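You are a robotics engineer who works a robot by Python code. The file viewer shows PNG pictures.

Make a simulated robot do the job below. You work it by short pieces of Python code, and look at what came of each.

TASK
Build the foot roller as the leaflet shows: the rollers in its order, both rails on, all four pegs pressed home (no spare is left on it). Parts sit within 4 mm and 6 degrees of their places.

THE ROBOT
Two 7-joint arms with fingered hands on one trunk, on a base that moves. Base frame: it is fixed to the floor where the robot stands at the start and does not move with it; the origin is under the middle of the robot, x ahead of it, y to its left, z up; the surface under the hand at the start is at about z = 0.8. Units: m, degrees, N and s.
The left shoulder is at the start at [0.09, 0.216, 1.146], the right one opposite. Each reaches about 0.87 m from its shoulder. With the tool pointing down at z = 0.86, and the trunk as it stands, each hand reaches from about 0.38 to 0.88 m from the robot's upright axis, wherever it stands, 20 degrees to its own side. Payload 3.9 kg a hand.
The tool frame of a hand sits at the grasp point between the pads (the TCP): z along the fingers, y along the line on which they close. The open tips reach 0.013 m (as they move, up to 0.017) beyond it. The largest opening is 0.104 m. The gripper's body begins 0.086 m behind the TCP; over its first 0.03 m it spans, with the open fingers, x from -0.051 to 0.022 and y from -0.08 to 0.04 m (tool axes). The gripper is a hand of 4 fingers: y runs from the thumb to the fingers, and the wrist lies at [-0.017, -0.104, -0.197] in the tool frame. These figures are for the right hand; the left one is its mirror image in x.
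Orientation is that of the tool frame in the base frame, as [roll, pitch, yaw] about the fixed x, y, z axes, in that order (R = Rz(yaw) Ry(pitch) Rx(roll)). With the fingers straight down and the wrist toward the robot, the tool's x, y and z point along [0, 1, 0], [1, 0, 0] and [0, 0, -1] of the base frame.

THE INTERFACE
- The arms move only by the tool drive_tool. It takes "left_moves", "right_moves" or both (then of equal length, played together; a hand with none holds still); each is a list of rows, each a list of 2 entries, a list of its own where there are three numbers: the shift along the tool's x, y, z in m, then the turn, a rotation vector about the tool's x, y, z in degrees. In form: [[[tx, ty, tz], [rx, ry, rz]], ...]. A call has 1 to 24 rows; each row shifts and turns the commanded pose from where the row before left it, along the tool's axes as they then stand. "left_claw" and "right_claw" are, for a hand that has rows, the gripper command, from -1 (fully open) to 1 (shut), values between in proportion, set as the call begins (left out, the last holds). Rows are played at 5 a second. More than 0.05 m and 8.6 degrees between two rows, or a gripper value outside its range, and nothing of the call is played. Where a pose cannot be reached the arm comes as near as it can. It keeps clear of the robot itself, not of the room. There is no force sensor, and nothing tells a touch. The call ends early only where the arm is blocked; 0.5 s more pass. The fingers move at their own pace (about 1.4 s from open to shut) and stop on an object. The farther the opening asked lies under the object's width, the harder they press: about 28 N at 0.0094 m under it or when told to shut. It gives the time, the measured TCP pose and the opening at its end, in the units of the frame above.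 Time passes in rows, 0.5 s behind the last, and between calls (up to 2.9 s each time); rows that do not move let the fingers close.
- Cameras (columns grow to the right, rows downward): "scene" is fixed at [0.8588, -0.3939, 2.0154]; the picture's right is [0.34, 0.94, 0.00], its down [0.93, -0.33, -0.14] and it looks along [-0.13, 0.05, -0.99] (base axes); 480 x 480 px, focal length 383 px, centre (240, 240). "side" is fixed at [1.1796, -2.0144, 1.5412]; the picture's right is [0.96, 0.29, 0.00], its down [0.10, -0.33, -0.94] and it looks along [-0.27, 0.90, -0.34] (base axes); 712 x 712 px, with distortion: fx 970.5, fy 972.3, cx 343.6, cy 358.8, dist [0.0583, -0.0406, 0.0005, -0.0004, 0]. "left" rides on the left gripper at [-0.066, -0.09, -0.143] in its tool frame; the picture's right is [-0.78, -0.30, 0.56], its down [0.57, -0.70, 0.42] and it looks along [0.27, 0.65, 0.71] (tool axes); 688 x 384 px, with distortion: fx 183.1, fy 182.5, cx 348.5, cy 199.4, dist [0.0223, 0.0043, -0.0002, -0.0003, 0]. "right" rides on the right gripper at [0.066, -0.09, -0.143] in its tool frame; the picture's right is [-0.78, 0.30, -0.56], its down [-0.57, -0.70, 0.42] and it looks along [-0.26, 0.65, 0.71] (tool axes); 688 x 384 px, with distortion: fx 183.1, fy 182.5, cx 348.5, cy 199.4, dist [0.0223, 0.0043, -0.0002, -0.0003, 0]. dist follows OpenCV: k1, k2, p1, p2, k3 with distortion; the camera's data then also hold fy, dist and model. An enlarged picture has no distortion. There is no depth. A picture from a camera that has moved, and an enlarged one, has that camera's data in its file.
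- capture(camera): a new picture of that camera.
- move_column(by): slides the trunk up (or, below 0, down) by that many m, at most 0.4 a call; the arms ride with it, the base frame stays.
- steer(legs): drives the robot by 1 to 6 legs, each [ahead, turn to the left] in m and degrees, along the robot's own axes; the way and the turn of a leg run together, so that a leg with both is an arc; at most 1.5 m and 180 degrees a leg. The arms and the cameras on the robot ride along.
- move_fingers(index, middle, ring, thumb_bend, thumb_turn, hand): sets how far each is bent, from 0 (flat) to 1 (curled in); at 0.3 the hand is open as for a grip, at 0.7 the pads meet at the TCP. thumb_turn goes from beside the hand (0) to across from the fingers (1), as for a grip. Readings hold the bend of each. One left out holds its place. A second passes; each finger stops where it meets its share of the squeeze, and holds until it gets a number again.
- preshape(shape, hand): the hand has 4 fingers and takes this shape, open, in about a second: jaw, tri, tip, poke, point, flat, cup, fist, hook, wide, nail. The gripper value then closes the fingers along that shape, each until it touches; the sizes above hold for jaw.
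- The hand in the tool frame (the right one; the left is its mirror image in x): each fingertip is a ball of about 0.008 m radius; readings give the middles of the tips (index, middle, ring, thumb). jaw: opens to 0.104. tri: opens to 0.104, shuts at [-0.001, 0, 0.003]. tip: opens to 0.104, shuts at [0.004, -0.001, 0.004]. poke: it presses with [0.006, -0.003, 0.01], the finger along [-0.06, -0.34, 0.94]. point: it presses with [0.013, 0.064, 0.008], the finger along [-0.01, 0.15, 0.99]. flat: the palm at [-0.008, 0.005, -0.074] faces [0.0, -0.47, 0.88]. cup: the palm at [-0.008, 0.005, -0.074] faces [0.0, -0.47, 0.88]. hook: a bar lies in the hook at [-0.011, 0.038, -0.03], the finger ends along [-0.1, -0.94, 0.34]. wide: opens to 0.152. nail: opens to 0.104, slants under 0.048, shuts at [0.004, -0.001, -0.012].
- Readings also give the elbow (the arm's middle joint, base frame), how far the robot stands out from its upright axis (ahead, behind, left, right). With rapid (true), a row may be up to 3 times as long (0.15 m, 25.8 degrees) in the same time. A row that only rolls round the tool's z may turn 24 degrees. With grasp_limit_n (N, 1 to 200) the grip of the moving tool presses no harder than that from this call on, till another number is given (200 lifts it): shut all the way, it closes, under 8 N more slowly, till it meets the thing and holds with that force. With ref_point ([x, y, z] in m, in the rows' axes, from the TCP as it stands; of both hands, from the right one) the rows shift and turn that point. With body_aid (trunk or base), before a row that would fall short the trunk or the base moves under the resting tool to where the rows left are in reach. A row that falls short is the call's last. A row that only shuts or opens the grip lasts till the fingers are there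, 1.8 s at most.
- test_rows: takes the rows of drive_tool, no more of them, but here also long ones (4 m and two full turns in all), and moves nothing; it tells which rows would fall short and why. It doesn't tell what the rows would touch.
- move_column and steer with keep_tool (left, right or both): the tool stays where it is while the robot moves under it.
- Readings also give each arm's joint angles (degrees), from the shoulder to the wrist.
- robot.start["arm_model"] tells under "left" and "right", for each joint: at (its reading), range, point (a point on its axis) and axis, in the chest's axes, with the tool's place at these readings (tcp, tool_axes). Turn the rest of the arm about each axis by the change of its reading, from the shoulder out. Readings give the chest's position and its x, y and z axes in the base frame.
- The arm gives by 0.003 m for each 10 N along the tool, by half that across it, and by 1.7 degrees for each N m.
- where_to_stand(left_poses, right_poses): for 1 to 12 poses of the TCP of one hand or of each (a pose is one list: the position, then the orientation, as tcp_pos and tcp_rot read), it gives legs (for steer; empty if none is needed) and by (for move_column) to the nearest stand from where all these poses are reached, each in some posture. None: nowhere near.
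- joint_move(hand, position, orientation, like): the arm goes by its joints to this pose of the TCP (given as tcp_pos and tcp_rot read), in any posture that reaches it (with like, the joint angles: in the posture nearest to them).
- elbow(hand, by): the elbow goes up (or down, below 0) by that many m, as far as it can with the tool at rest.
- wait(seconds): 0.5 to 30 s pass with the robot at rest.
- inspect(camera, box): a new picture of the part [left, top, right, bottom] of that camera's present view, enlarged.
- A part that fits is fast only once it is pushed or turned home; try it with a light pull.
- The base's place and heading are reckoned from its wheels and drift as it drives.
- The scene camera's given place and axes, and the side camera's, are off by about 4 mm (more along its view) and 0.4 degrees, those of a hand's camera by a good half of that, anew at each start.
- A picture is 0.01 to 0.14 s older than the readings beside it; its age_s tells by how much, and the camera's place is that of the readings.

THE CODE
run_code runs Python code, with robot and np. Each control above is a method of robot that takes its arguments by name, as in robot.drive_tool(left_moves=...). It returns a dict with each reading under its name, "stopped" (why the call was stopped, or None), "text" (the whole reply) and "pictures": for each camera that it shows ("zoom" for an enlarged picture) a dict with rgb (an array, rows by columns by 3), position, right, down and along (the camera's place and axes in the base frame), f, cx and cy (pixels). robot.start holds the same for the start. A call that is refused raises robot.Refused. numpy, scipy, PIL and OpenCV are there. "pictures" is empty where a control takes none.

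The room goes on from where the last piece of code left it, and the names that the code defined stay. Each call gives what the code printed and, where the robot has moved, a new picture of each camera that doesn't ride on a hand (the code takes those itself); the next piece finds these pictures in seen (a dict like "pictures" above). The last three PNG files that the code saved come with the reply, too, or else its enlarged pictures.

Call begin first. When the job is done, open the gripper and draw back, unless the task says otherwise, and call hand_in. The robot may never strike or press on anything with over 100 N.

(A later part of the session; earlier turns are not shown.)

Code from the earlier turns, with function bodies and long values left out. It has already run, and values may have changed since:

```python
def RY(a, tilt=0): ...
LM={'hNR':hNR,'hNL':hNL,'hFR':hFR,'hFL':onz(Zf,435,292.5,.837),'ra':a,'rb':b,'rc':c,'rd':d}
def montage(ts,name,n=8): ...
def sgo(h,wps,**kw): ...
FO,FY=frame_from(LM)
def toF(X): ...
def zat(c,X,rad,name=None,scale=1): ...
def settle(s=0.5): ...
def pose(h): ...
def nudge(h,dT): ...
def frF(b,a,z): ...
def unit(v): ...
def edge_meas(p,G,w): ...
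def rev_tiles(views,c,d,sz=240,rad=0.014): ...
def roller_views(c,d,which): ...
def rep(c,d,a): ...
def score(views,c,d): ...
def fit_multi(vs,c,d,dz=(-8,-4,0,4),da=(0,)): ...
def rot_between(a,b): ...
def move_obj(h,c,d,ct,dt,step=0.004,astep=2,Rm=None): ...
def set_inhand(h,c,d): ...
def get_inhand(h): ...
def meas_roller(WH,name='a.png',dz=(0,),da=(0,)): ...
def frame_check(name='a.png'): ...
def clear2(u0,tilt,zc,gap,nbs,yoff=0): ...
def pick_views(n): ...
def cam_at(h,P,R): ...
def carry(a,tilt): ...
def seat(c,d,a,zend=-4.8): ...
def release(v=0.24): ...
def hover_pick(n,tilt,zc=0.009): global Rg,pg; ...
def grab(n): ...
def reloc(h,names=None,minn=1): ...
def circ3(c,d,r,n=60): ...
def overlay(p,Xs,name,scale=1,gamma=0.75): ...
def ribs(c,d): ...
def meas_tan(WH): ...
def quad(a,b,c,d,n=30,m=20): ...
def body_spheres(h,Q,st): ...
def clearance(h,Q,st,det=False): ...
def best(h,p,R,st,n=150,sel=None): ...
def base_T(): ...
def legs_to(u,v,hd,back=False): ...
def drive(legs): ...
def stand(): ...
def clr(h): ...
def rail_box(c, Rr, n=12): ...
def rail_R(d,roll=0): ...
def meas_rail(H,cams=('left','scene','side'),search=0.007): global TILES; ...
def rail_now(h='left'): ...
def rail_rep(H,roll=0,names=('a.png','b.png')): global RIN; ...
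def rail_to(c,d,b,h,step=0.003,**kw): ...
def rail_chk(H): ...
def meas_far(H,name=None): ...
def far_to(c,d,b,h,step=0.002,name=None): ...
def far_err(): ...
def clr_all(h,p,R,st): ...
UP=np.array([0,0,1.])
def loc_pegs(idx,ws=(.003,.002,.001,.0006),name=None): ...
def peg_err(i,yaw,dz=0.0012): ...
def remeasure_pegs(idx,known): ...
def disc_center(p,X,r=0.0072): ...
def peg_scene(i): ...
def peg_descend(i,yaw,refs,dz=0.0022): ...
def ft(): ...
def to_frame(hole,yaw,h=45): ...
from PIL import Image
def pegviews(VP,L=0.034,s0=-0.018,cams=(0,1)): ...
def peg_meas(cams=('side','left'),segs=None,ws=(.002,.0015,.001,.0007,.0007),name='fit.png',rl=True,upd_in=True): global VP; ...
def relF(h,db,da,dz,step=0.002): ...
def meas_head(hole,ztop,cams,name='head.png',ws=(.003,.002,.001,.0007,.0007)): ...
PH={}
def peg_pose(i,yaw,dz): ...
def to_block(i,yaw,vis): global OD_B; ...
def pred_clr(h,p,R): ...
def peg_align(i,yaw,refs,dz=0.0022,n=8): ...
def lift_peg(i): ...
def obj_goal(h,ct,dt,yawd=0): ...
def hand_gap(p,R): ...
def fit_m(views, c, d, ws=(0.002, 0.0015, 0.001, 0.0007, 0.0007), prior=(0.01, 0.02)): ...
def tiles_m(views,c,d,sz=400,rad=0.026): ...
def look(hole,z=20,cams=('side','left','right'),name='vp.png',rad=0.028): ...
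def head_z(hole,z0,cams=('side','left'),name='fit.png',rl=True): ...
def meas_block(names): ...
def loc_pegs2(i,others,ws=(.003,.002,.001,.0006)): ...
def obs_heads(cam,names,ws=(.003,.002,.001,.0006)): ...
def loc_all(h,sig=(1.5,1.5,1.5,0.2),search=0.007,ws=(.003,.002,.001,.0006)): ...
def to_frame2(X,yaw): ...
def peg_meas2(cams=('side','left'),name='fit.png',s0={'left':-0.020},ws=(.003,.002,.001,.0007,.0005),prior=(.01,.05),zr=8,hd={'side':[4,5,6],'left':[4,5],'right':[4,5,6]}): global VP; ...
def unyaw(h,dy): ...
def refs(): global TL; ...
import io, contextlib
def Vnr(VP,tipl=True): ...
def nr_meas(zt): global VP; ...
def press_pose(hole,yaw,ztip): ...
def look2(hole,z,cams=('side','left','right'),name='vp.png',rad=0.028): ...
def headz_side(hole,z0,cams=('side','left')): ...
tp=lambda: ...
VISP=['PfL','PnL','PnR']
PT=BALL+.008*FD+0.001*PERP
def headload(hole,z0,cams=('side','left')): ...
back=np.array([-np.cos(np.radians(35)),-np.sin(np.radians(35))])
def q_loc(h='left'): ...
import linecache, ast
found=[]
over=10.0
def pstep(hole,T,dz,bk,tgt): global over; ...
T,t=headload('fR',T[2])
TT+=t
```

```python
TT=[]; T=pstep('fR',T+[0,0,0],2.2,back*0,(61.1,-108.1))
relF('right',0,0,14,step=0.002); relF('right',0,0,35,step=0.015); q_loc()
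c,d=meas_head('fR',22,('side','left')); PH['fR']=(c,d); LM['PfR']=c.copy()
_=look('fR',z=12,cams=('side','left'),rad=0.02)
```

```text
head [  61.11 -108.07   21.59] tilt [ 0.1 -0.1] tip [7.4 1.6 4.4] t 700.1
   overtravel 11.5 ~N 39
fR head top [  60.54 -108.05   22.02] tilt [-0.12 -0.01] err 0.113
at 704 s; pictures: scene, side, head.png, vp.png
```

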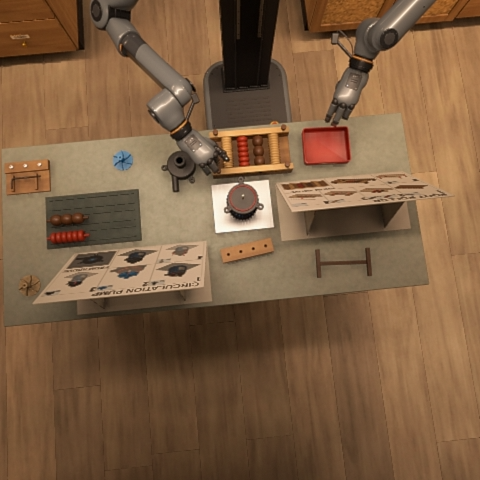

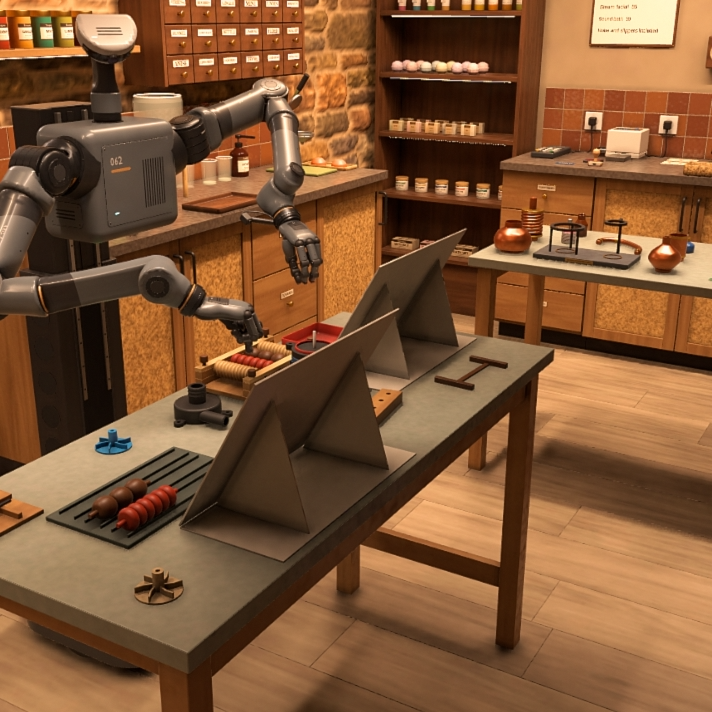

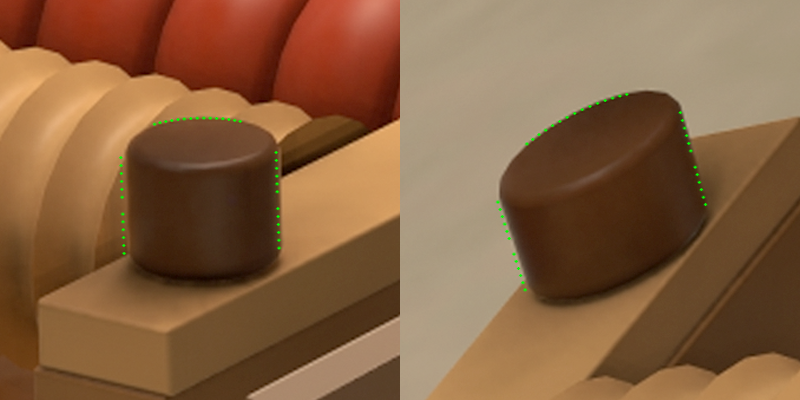

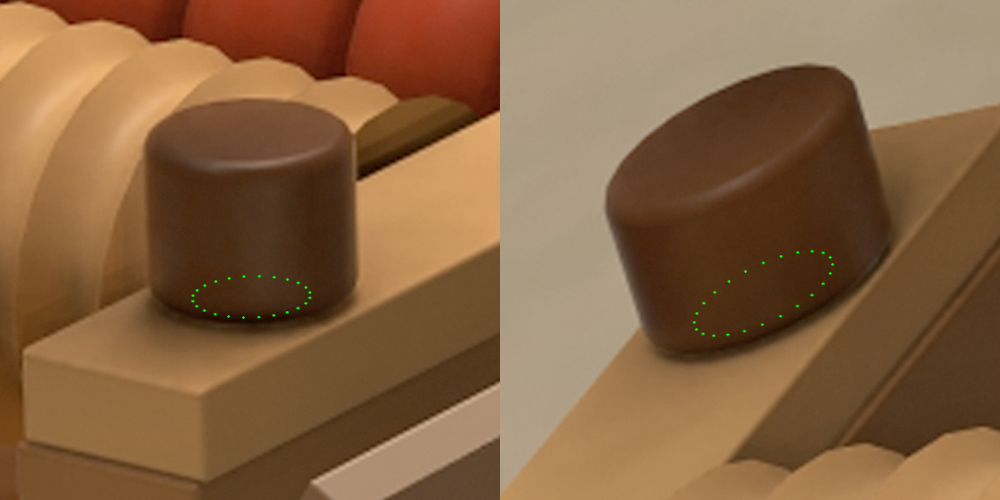

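```python
ALLP={'fR':'PfR','fL':'PfL','nL':'PnL','nR':'PnR'}
def press_aim(hole,yaw,cams=('side','left')):
    global VISP,back,T,over,TT
    VISP=[v for k,v in ALLP.items() if k!=hole]; back=np.array([-np.cos(np.radians(yaw)),-np.sin(np.radians(yaw))])
    h=toF(PH[hole][0])*1000
    P,R=pose('right'); zc=toF(P+R@PT)[2]*1000
    if zc<75: relF('right',0,0,80-zc,step=0.015)
    sgo('right',[(*press_pose(hole,yaw,80),0.02),(*press_pose(hole,yaw,48),0.015)],quiet=True); settle(); loc_all('right')
    sgo('right',[(*press_pose(hole,yaw,h[2]+3.5),0.005)],quiet=True); settle(); loc_all('right'); loc_all('left'); clr('right')
    P,R=pose('right'); e=toF(P+R@PT)*1000-h; print('aim err',e.round(2)); look2(hole,28,name='vp0.png')
    TT=[]; T,t=headload(hole,h[2],cams); TT+=t; montage(TT,'hz.png',2); return e
e=press_aim('nR',45)
```

```text
right ['PfL', 'PnL'] shift [ 0.67  0.02 -1.75] yaw -0.1 res [-0.1   0.16  0.08 -0.12]
right ['PfL', 'PnL'] shift [0.17 0.6  1.81] yaw -0.0 res [ 0.   -0.01  0.01 -0.01]
left ['PfR', 'PfL', 'PnL'] shift [ 0.24 -0.16 -0.12] yaw 0.07 res [ 0.12  0.11 -0.27  0.17  0.05 -0.44]
  clearance {'upper': 562, 'fore': 301, 'wrist': 234, 'palm': 172, 'cam': 305, 'thumb': 212, 'fing': 134}
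aim err [-0.51 -0.75  4.68]
ball F [ -63.6 -109.1   41.6] PT F [ -62.2 -108.4   34.1] tool [ 7.3 -1.2  3.2]
  head [ -61.42 -107.91   29.84] tilt [-1.   0.1] tip [ 7.3 -1.2  3.2] t 709.7
at 710 s; pictures: scene, side, vp0.png, hz.png
```

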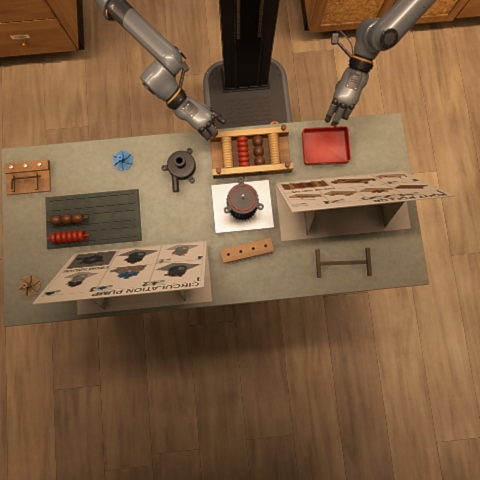

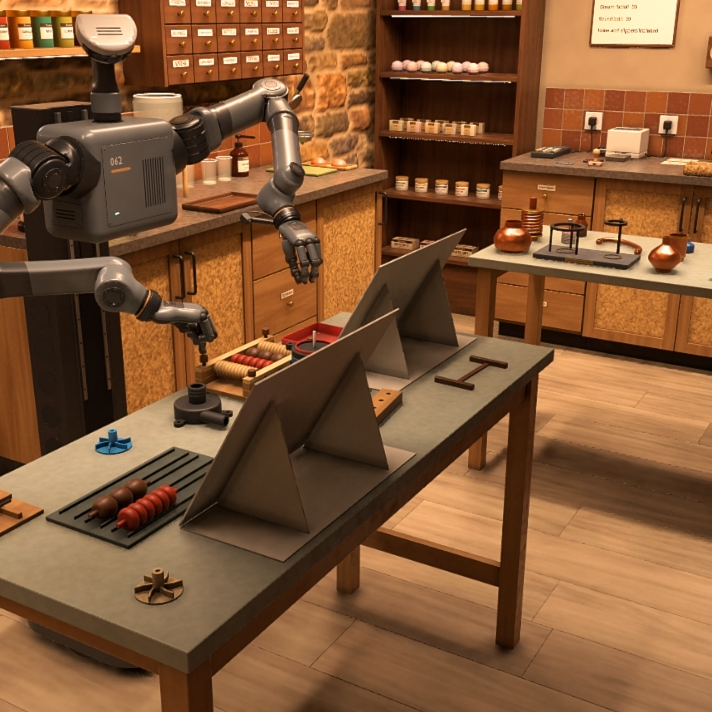

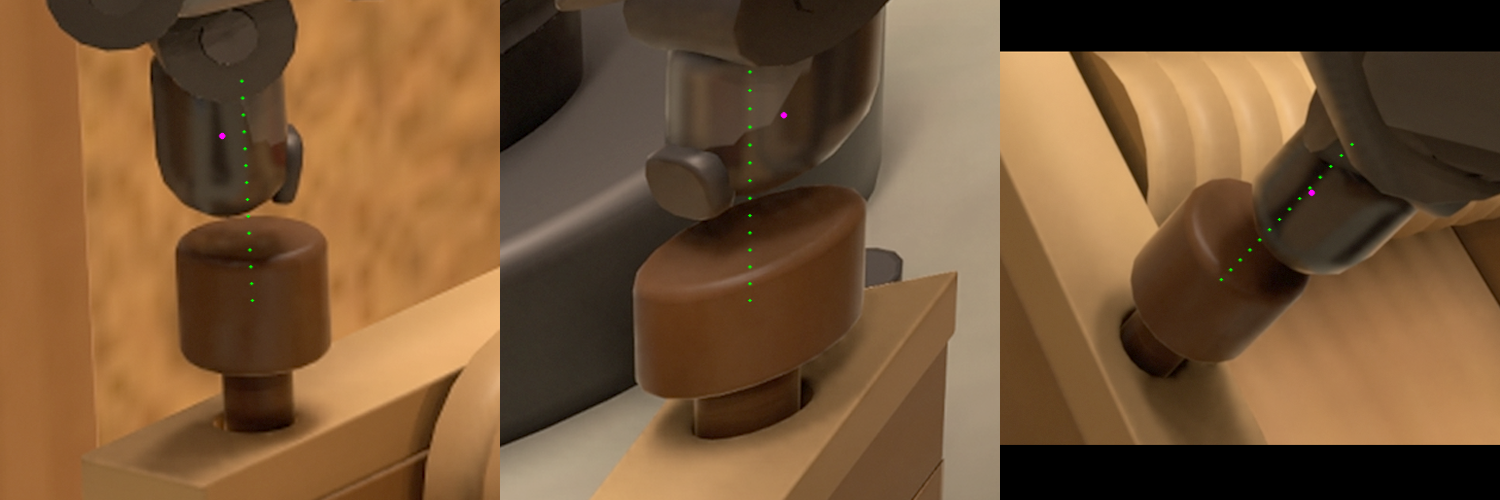

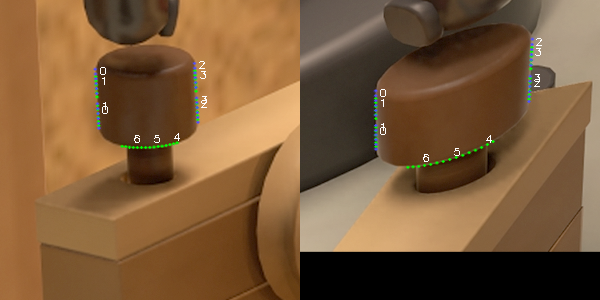

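```python
def press_run(hole,e,gap,tgt,cams=('side','left'),maxover=15.2):
    global T,over,TT
    TT=[]
    relF('right',-e[0],-e[1],-(gap-0.7),step=0.001)
    z0=T[2]; relF('right',*(back*1.0),-7.0,step=0.001); q_loc()
    if 'right' in cams: q_loc('right')
    T,t=headload(hole,z0-0.7,cams); TT+=t; over=6.3-(z0-T[2]); print('   overtravel',round(over,1))
    for k in range(7):
        if T[2]<22.1 or over>maxover-1.5 or np.hypot(*(T[:2]-np.array(tgt)))>3.5: break
        dz=min(3,maxover-over)
        cr=np.clip(np.array(tgt)-T[:2],-1.5,1.5)*0.8+back*0.15*dz
        relF('right',*cr,-dz,step=0.001); q_loc()
        if 'right' in cams: q_loc('right')
        T2,t=headload(hole,max(T[2]-1.5,22),cams); TT+=t
        over+=dz-(T[2]-T2[2]); T=T2; print('   overtravel',round(over,1),'~N',round(over/0.29))
    montage(TT,'hz.png',min(6,len(TT)))
press_run('nR',e+[-0.5,0,0],3.8,(-61.06,-108.1))
```

```text
head [ -60.66 -107.17   29.12] tilt [0.7 1.2] tip [6.6 0.  2.9] t 713.6
   overtravel 5.6
  head [ -60.45 -107.02   28.15] tilt [1.3 1.3] tip [ 7.5 -0.5  3.2] t 715.5
   overtravel 7.6 ~N 26
  head [ -60.65 -107.01   27.5 ] tilt [0.9 1.4] tip [6.9 1.  4.1] t 716.9
   overtravel 10.0 ~N 34
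  head [ -60.99 -108.08   21.67] tilt [ 0.5 -0.5] tip [7.4 1.8 4.4] t 718.5
   overtravel 7.1 ~N 25
at 719 s; pictures: scene, side, hz.png
```

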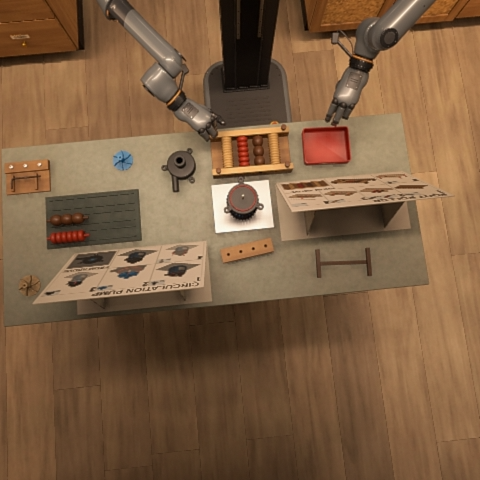

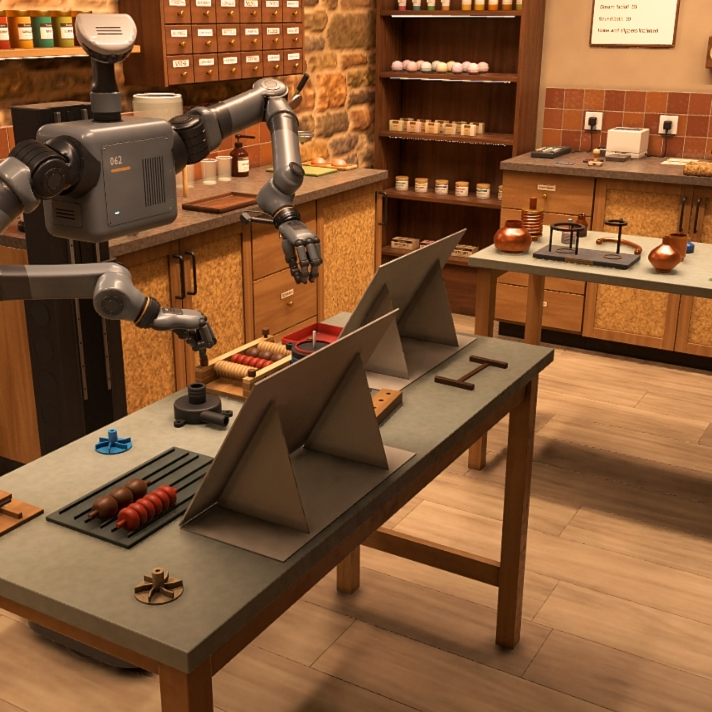

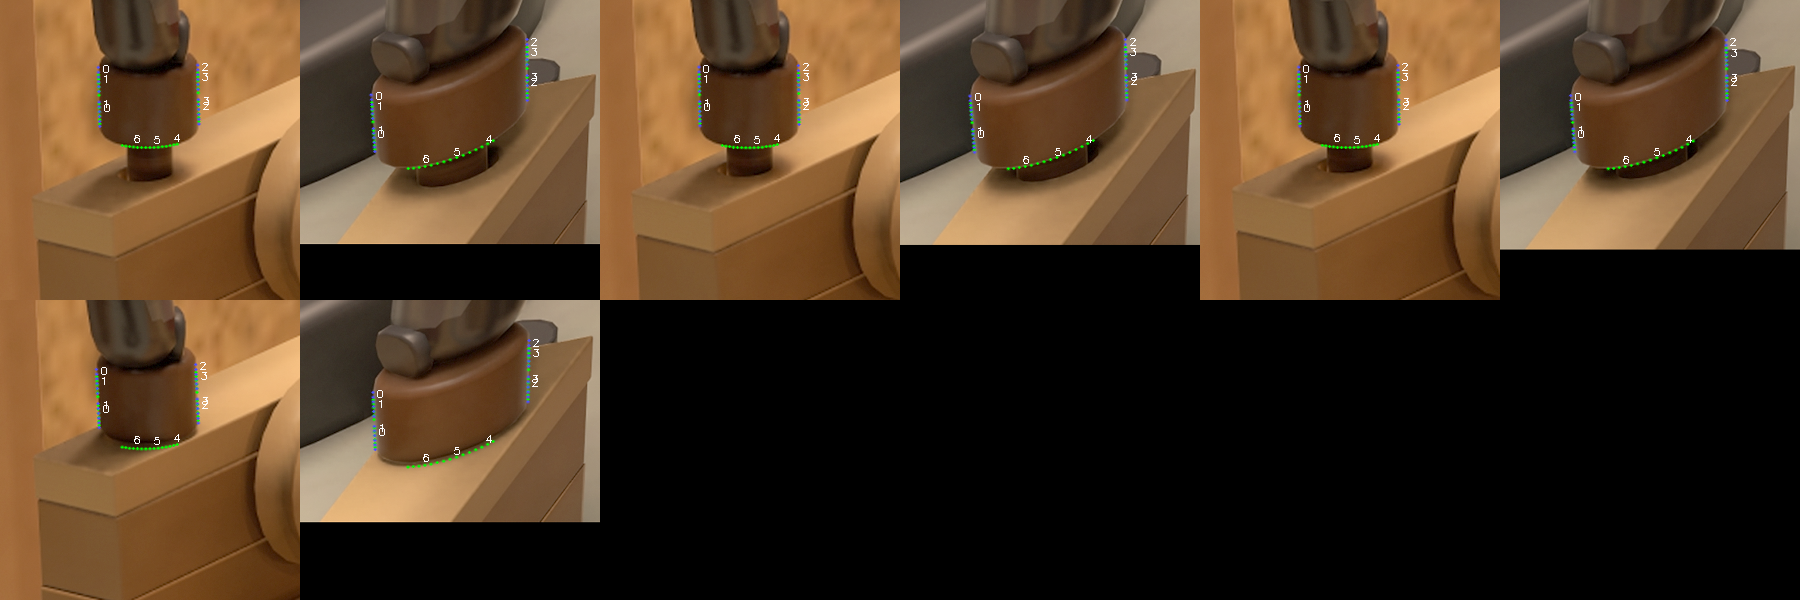

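```python
def press_end(hole,cams=('side','left')):
    global over
    dz=max(0.5,10.5-over); relF('right',0,0,-dz,step=0.001); q_loc(); T,t=headload(hole,21.7,cams)
    relF('right',0,0,14,step=0.002); relF('right',0,0,40,step=0.015); q_loc(); q_loc('right')
    c,d=meas_head(hole,22,cams); PH[hole]=(c,d); LM[ALLP[hole]]=c.copy()
press_end('nR')
e=press_aim('nL',60)
```

```text
head [ -61.1  -107.92   21.59] tilt [ 0.3 -0.4] tip [7.4 1.8 4.4] t 720.0
nR head top [ -61.28 -107.89   22.02] tilt [ 0.08 -0.04] err 0.068
right ['PfL'] shift [ 0.15 -1.22 -0.52] yaw 0.0 res [0.   0.02]
right nothing seen
left ['PfL', 'PnR'] shift [-0.08  0.18  0.07] yaw 0.04 res [ 0.    0.02 -0.   -0.01]
  clearance {'upper': 462, 'fore': 197, 'wrist': 165, 'palm': 158, 'cam': 265, 'thumb': 187, 'fing': 166}
aim err [-0.18 -0.29  3.22]
ball F [-61.8 106.5  40. ] PT F [-60.7 107.5  32.5] tool [ 7.2 -1.1  3.2]
  head [-60.94 108.17  29.94] tilt [ 0.2 -0.6] tip [ 7.2 -1.1  3.2] t 730.4
at 730 s; pictures: scene, side, head.png, vp0.png, hz.png
```

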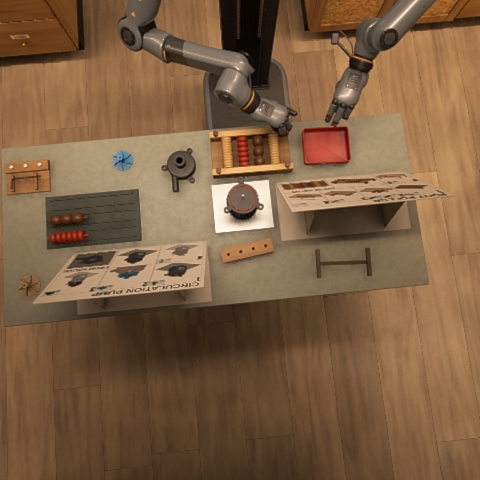

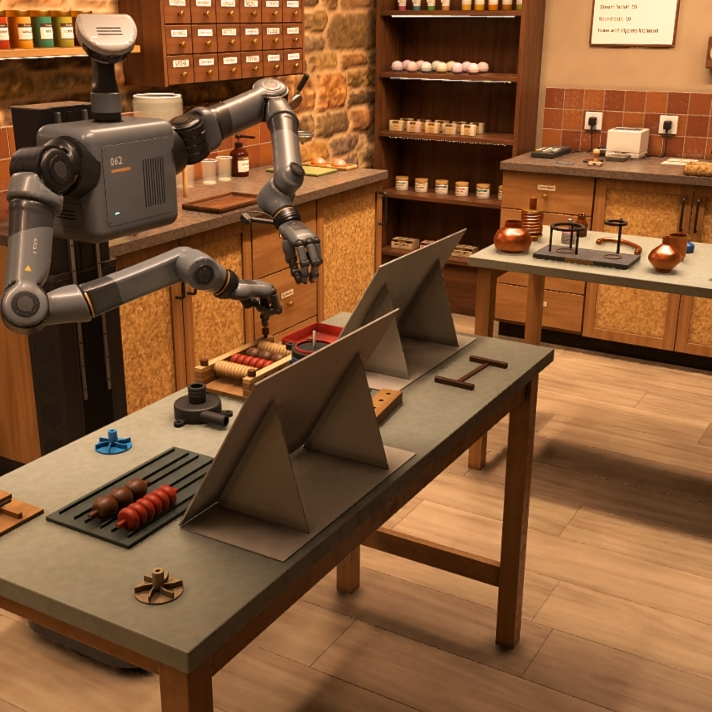

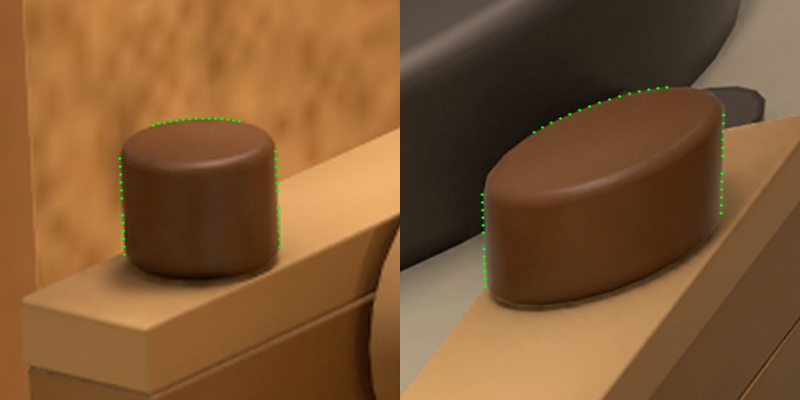

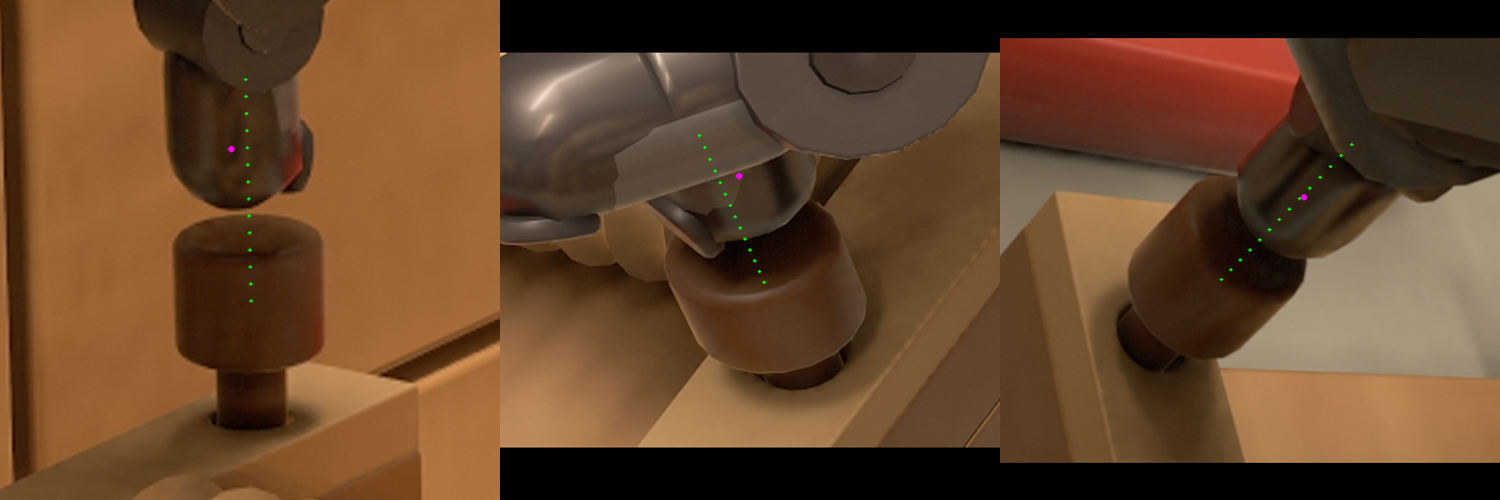

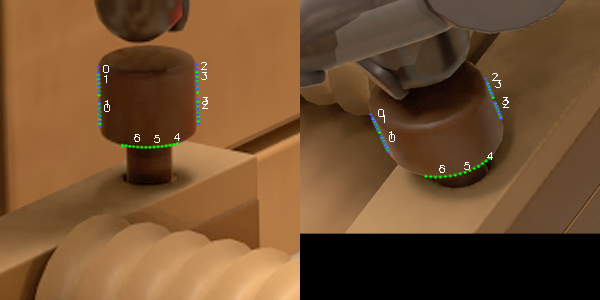

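```python
VISP=['PfL','PnR']
press_run('nL',e+[-0.3,0,0],4.0,(-61.06,108.1))
```

```text
head [-60.47 109.06  29.21] tilt [1.3 0. ] tip [7.1 0.9 2.9] t 734.2
   overtravel 5.6
  head [-60.9  109.13  28.46] tilt [ 1.1 -0.3] tip [6.5 0.7 3. ] t 735.7
   overtravel 7.8 ~N 27
  head [-60.9  109.05  27.7 ] tilt [ 1.  -0.3] tip [6.6 1.4 4.3] t 737.3
   overtravel 10.1 ~N 35
  head [-61.35 109.56  23.22] tilt [2.2 1.9] tip [7.6 2.3 3.6] t 739.0
   overtravel 8.6 ~N 30
  head [-60.83 108.3   21.47] tilt [0.6 0.2] tip [7.6 2.3 3.6] t 740.5
   overtravel 9.8 ~N 34
at 741 s; pictures: scene, side, hz.png
```

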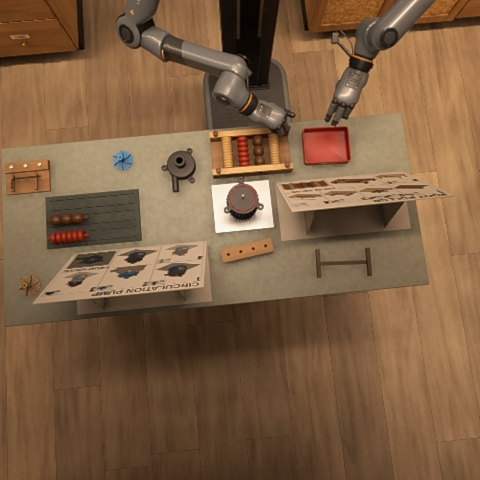

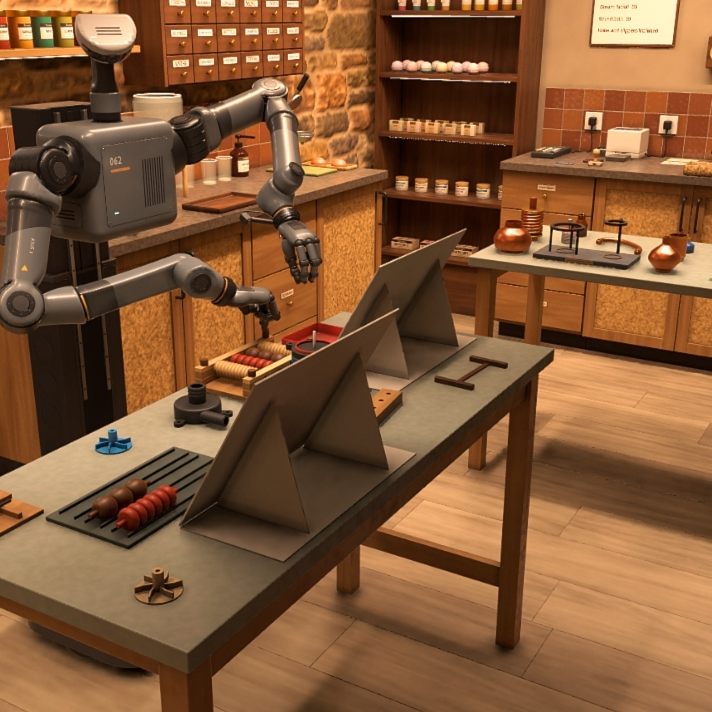

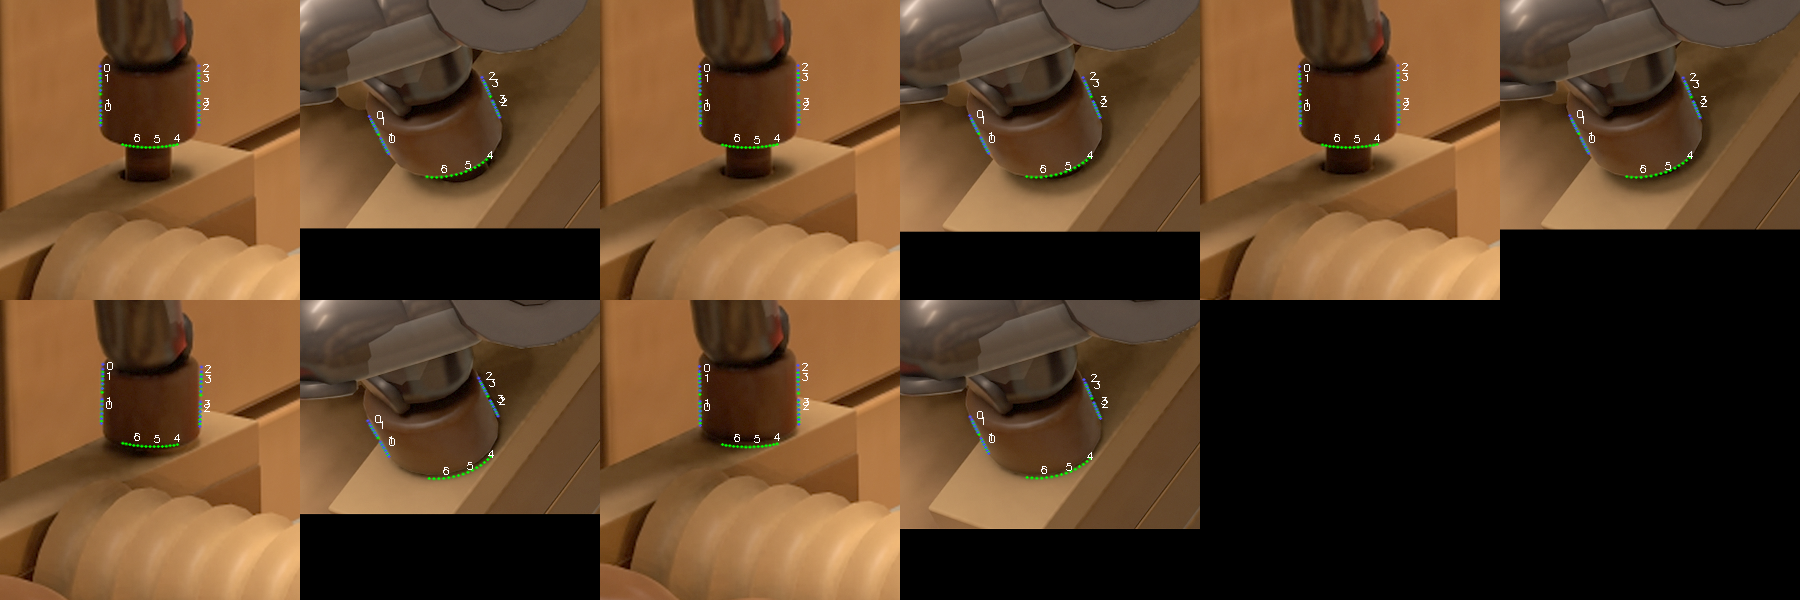

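```python
press_end('nL')
PH['fL']=(frF(61.1,108.0,28.9),UP)
e=press_aim('fL',40,cams=('left','right'))
```

```text
head [-60.89 108.3   21.44] tilt [0.3 0.4] tip [7.6 2.3 3.6] t 741.3
nL head top [-61.13 108.41  21.99] tilt [0.2  0.31] err 0.074
right nothing seen
right ['PnL'] shift [-0.05  1.31  0.41] yaw 0.0 res [-0.   -0.01]
left ['PfR', 'PnL', 'PnR'] shift [ 0.04 -0.08  0.01] yaw 0.0 res [ 0.09 -0.14  0.05  0.14 -0.11  0.  ]
  clearance {'upper': 393, 'fore': 140, 'wrist': 98, 'palm': 89, 'cam': 193, 'thumb': 112, 'fing': 59}
aim err [0.2  2.21 5.89]
ball F [ 60.1 109.3  41.9] PT F [ 61.3 110.2  34.8] tool [ 6.8 -1.3  3.5]
  head [ 60.35 108.03  29.77] tilt [ 0.6 -1. ] tip [ 6.8 -1.3  3.5] t 750.8
at 751 s; pictures: scene, side, head.png, vp0.png, hz.png
```

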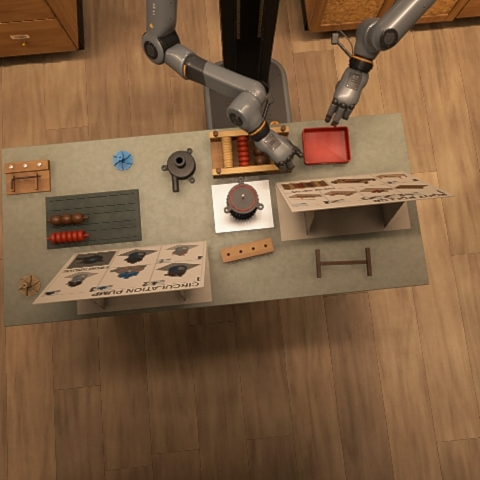

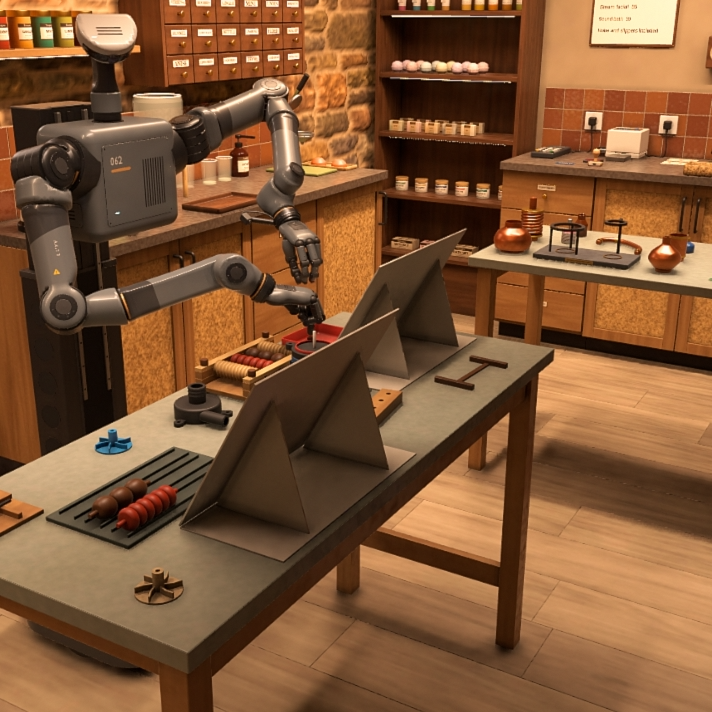

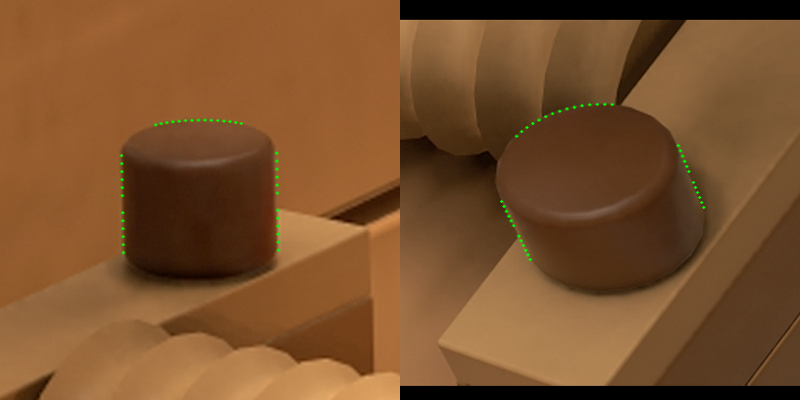

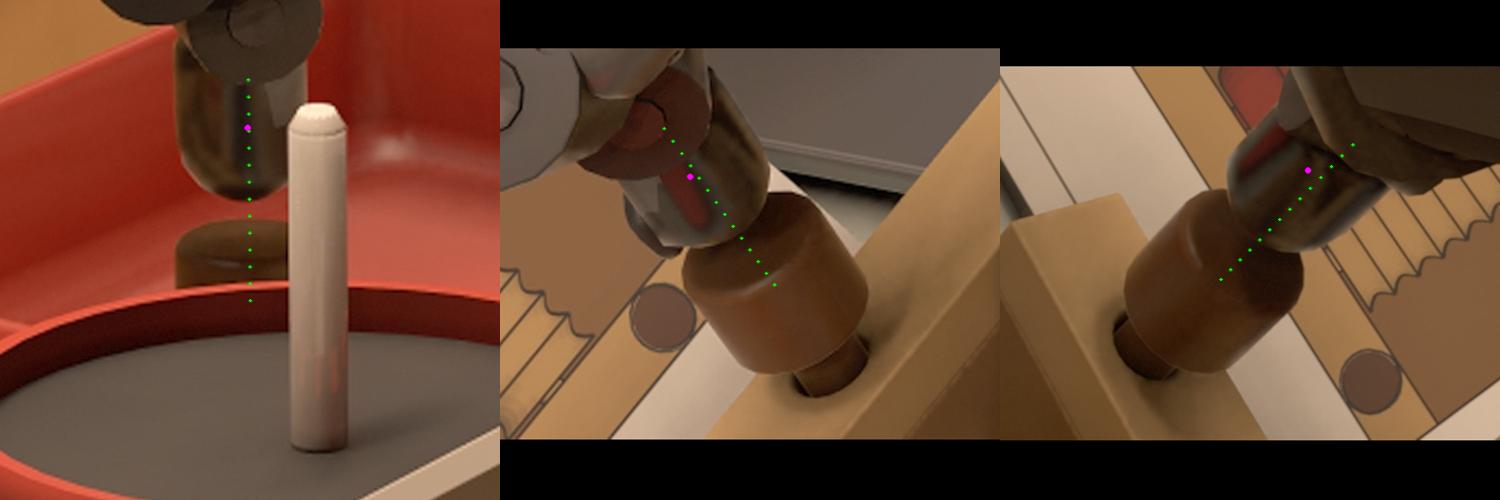

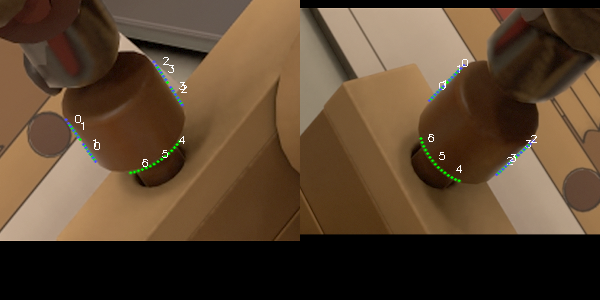

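```python
VISP=['PfR','PnL','PnR']
press_run('fL',np.array([0.0,1.0,0]),5.5,(60.7,108.1),cams=('left','right'))
```

```text
head [ 60.14 109.67  29.98] tilt [-0.4  1.5] tip [ 6.9 -0.5  3.3] t 755.1
   overtravel 6.5
  head [ 60.76 108.83  28.56] tilt [ 0.1 -0.1] tip [7.4 1.3 3.1] t 756.5
   overtravel 8.1 ~N 28
  head [ 60.8  108.83  28.  ] tilt [ 0.2 -0.3] tip [7.1 0.8 4.6] t 758.0
   overtravel 10.5 ~N 36
  head [ 60.35 108.25  22.23] tilt [-0.3 -1.1] tip [7.1 0.8 4.6] t 759.7
   overtravel 7.8 ~N 27
  head [ 60.58 108.06  21.88] tilt [-0.1 -0.9] tip [7.8 1.8 3.5] t 761.0
   overtravel 10.4 ~N 36
at 761 s; pictures: scene, side, hz.png
```

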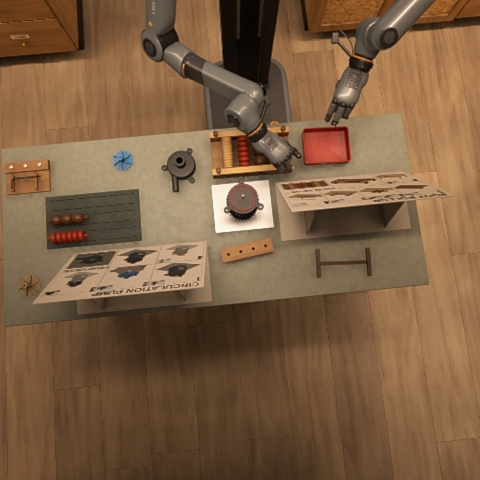

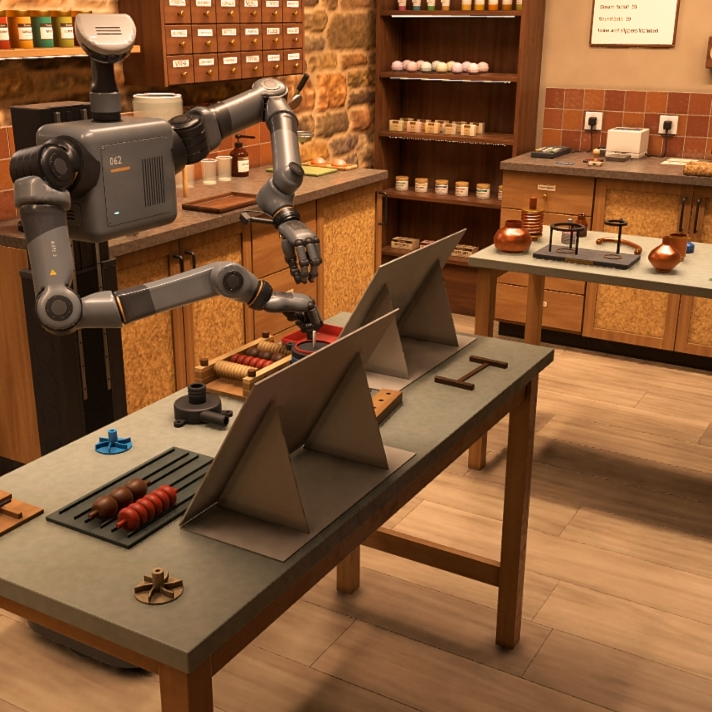

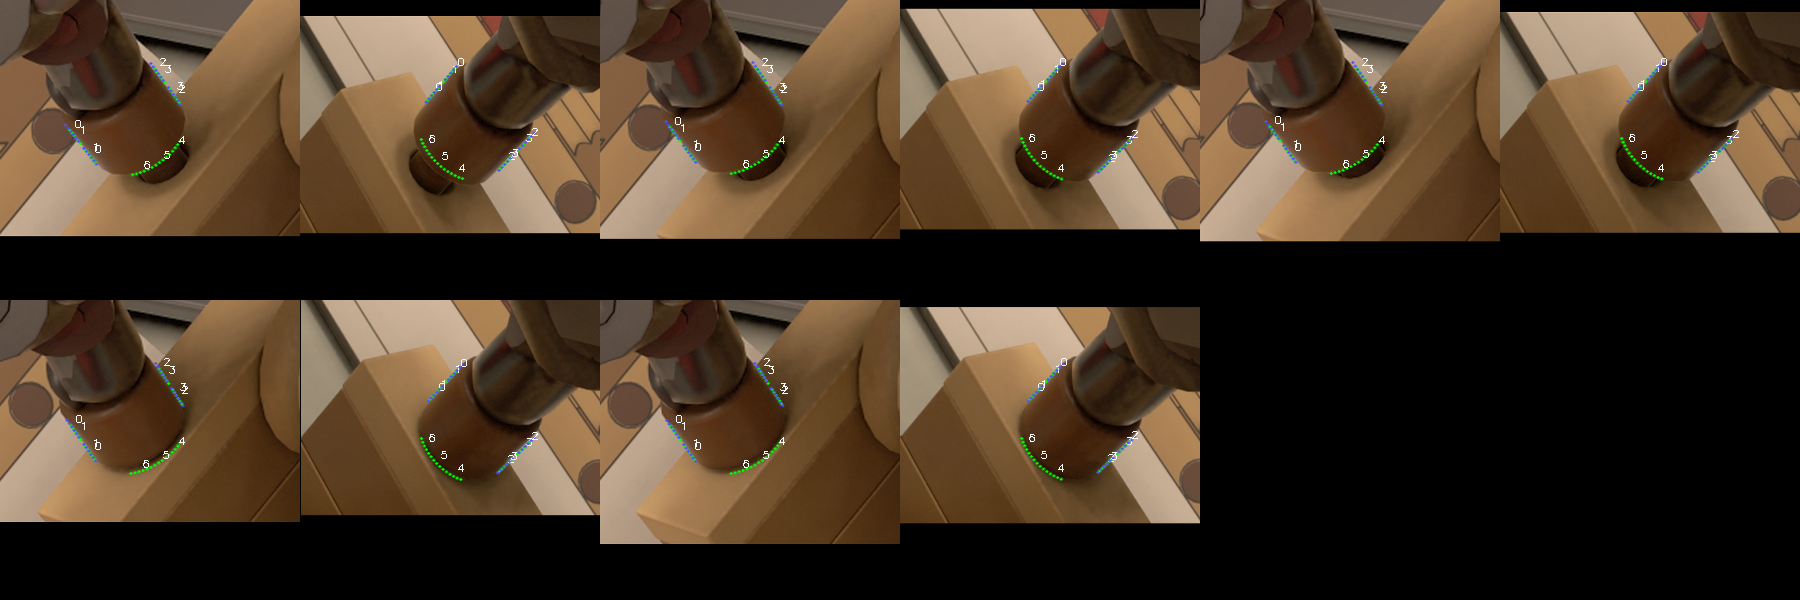

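```python
relF('right',0,0,-0.8,step=0.001)
relF('right',0,0,14,step=0.002); relF('right',0,0,50,step=0.015)
sgo('right',[(frF(-20,-60,120),RY(45),0.02)],quiet=True); settle(); clr('right')
VISP=['PfR','PnL','PnR']; loc_all('left'); loc_all('right')
ims=[]
for hole,cams in (('fL',('left','right')),('fR',('side','left','right')),('nL',('side','left','right')),('nR',('side','left','right'))):
    c,d=meas_head(hole,22,cams,name='h_.png'); PH[hole]=(c,d); LM[ALLP[hole]]=c.copy()
    im=np.asarray(Image.open('h_.png')); ims.append(np.pad(im,((0,0),(0,1200-im.shape[1]),(0,0)))[50:350])
Image.fromarray(np.vstack(ims)).save('heads.png')
p=zat('scene',FO,0.15,'top.png',2)
```

```text
clearance {'upper': 481, 'fore': 277, 'wrist': 209, 'palm': 152, 'cam': 281, 'thumb': 177, 'fing': 110}
left ['PfR', 'PnL', 'PnR'] shift [-0.05 -0.81 -0.42] yaw -0.03 res [ 0.06  0.04 -0.    0.01 -0.04 -0.04]
right ['PfR', 'PnL'] shift [ 0.19 -1.61  2.55] yaw 0.06 res [ 0.05  0.02 -0.02 -0.01]
fL head top [ 60.81 108.05  22.05] tilt [ 0.1  -0.24] err 0.124
fR head top [  60.57 -107.99   22.02] tilt [-0.34 -0.11] err 0.07
nL head top [-61.2  108.38  22.09] tilt [-0.21 -0.02] err 0.053
nR head top [ -61.58 -107.71   22.02] tilt [-1.07 -0.07] err 0.109
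at 769 s; pictures: scene, side, h_.png, heads.png, top.png
```

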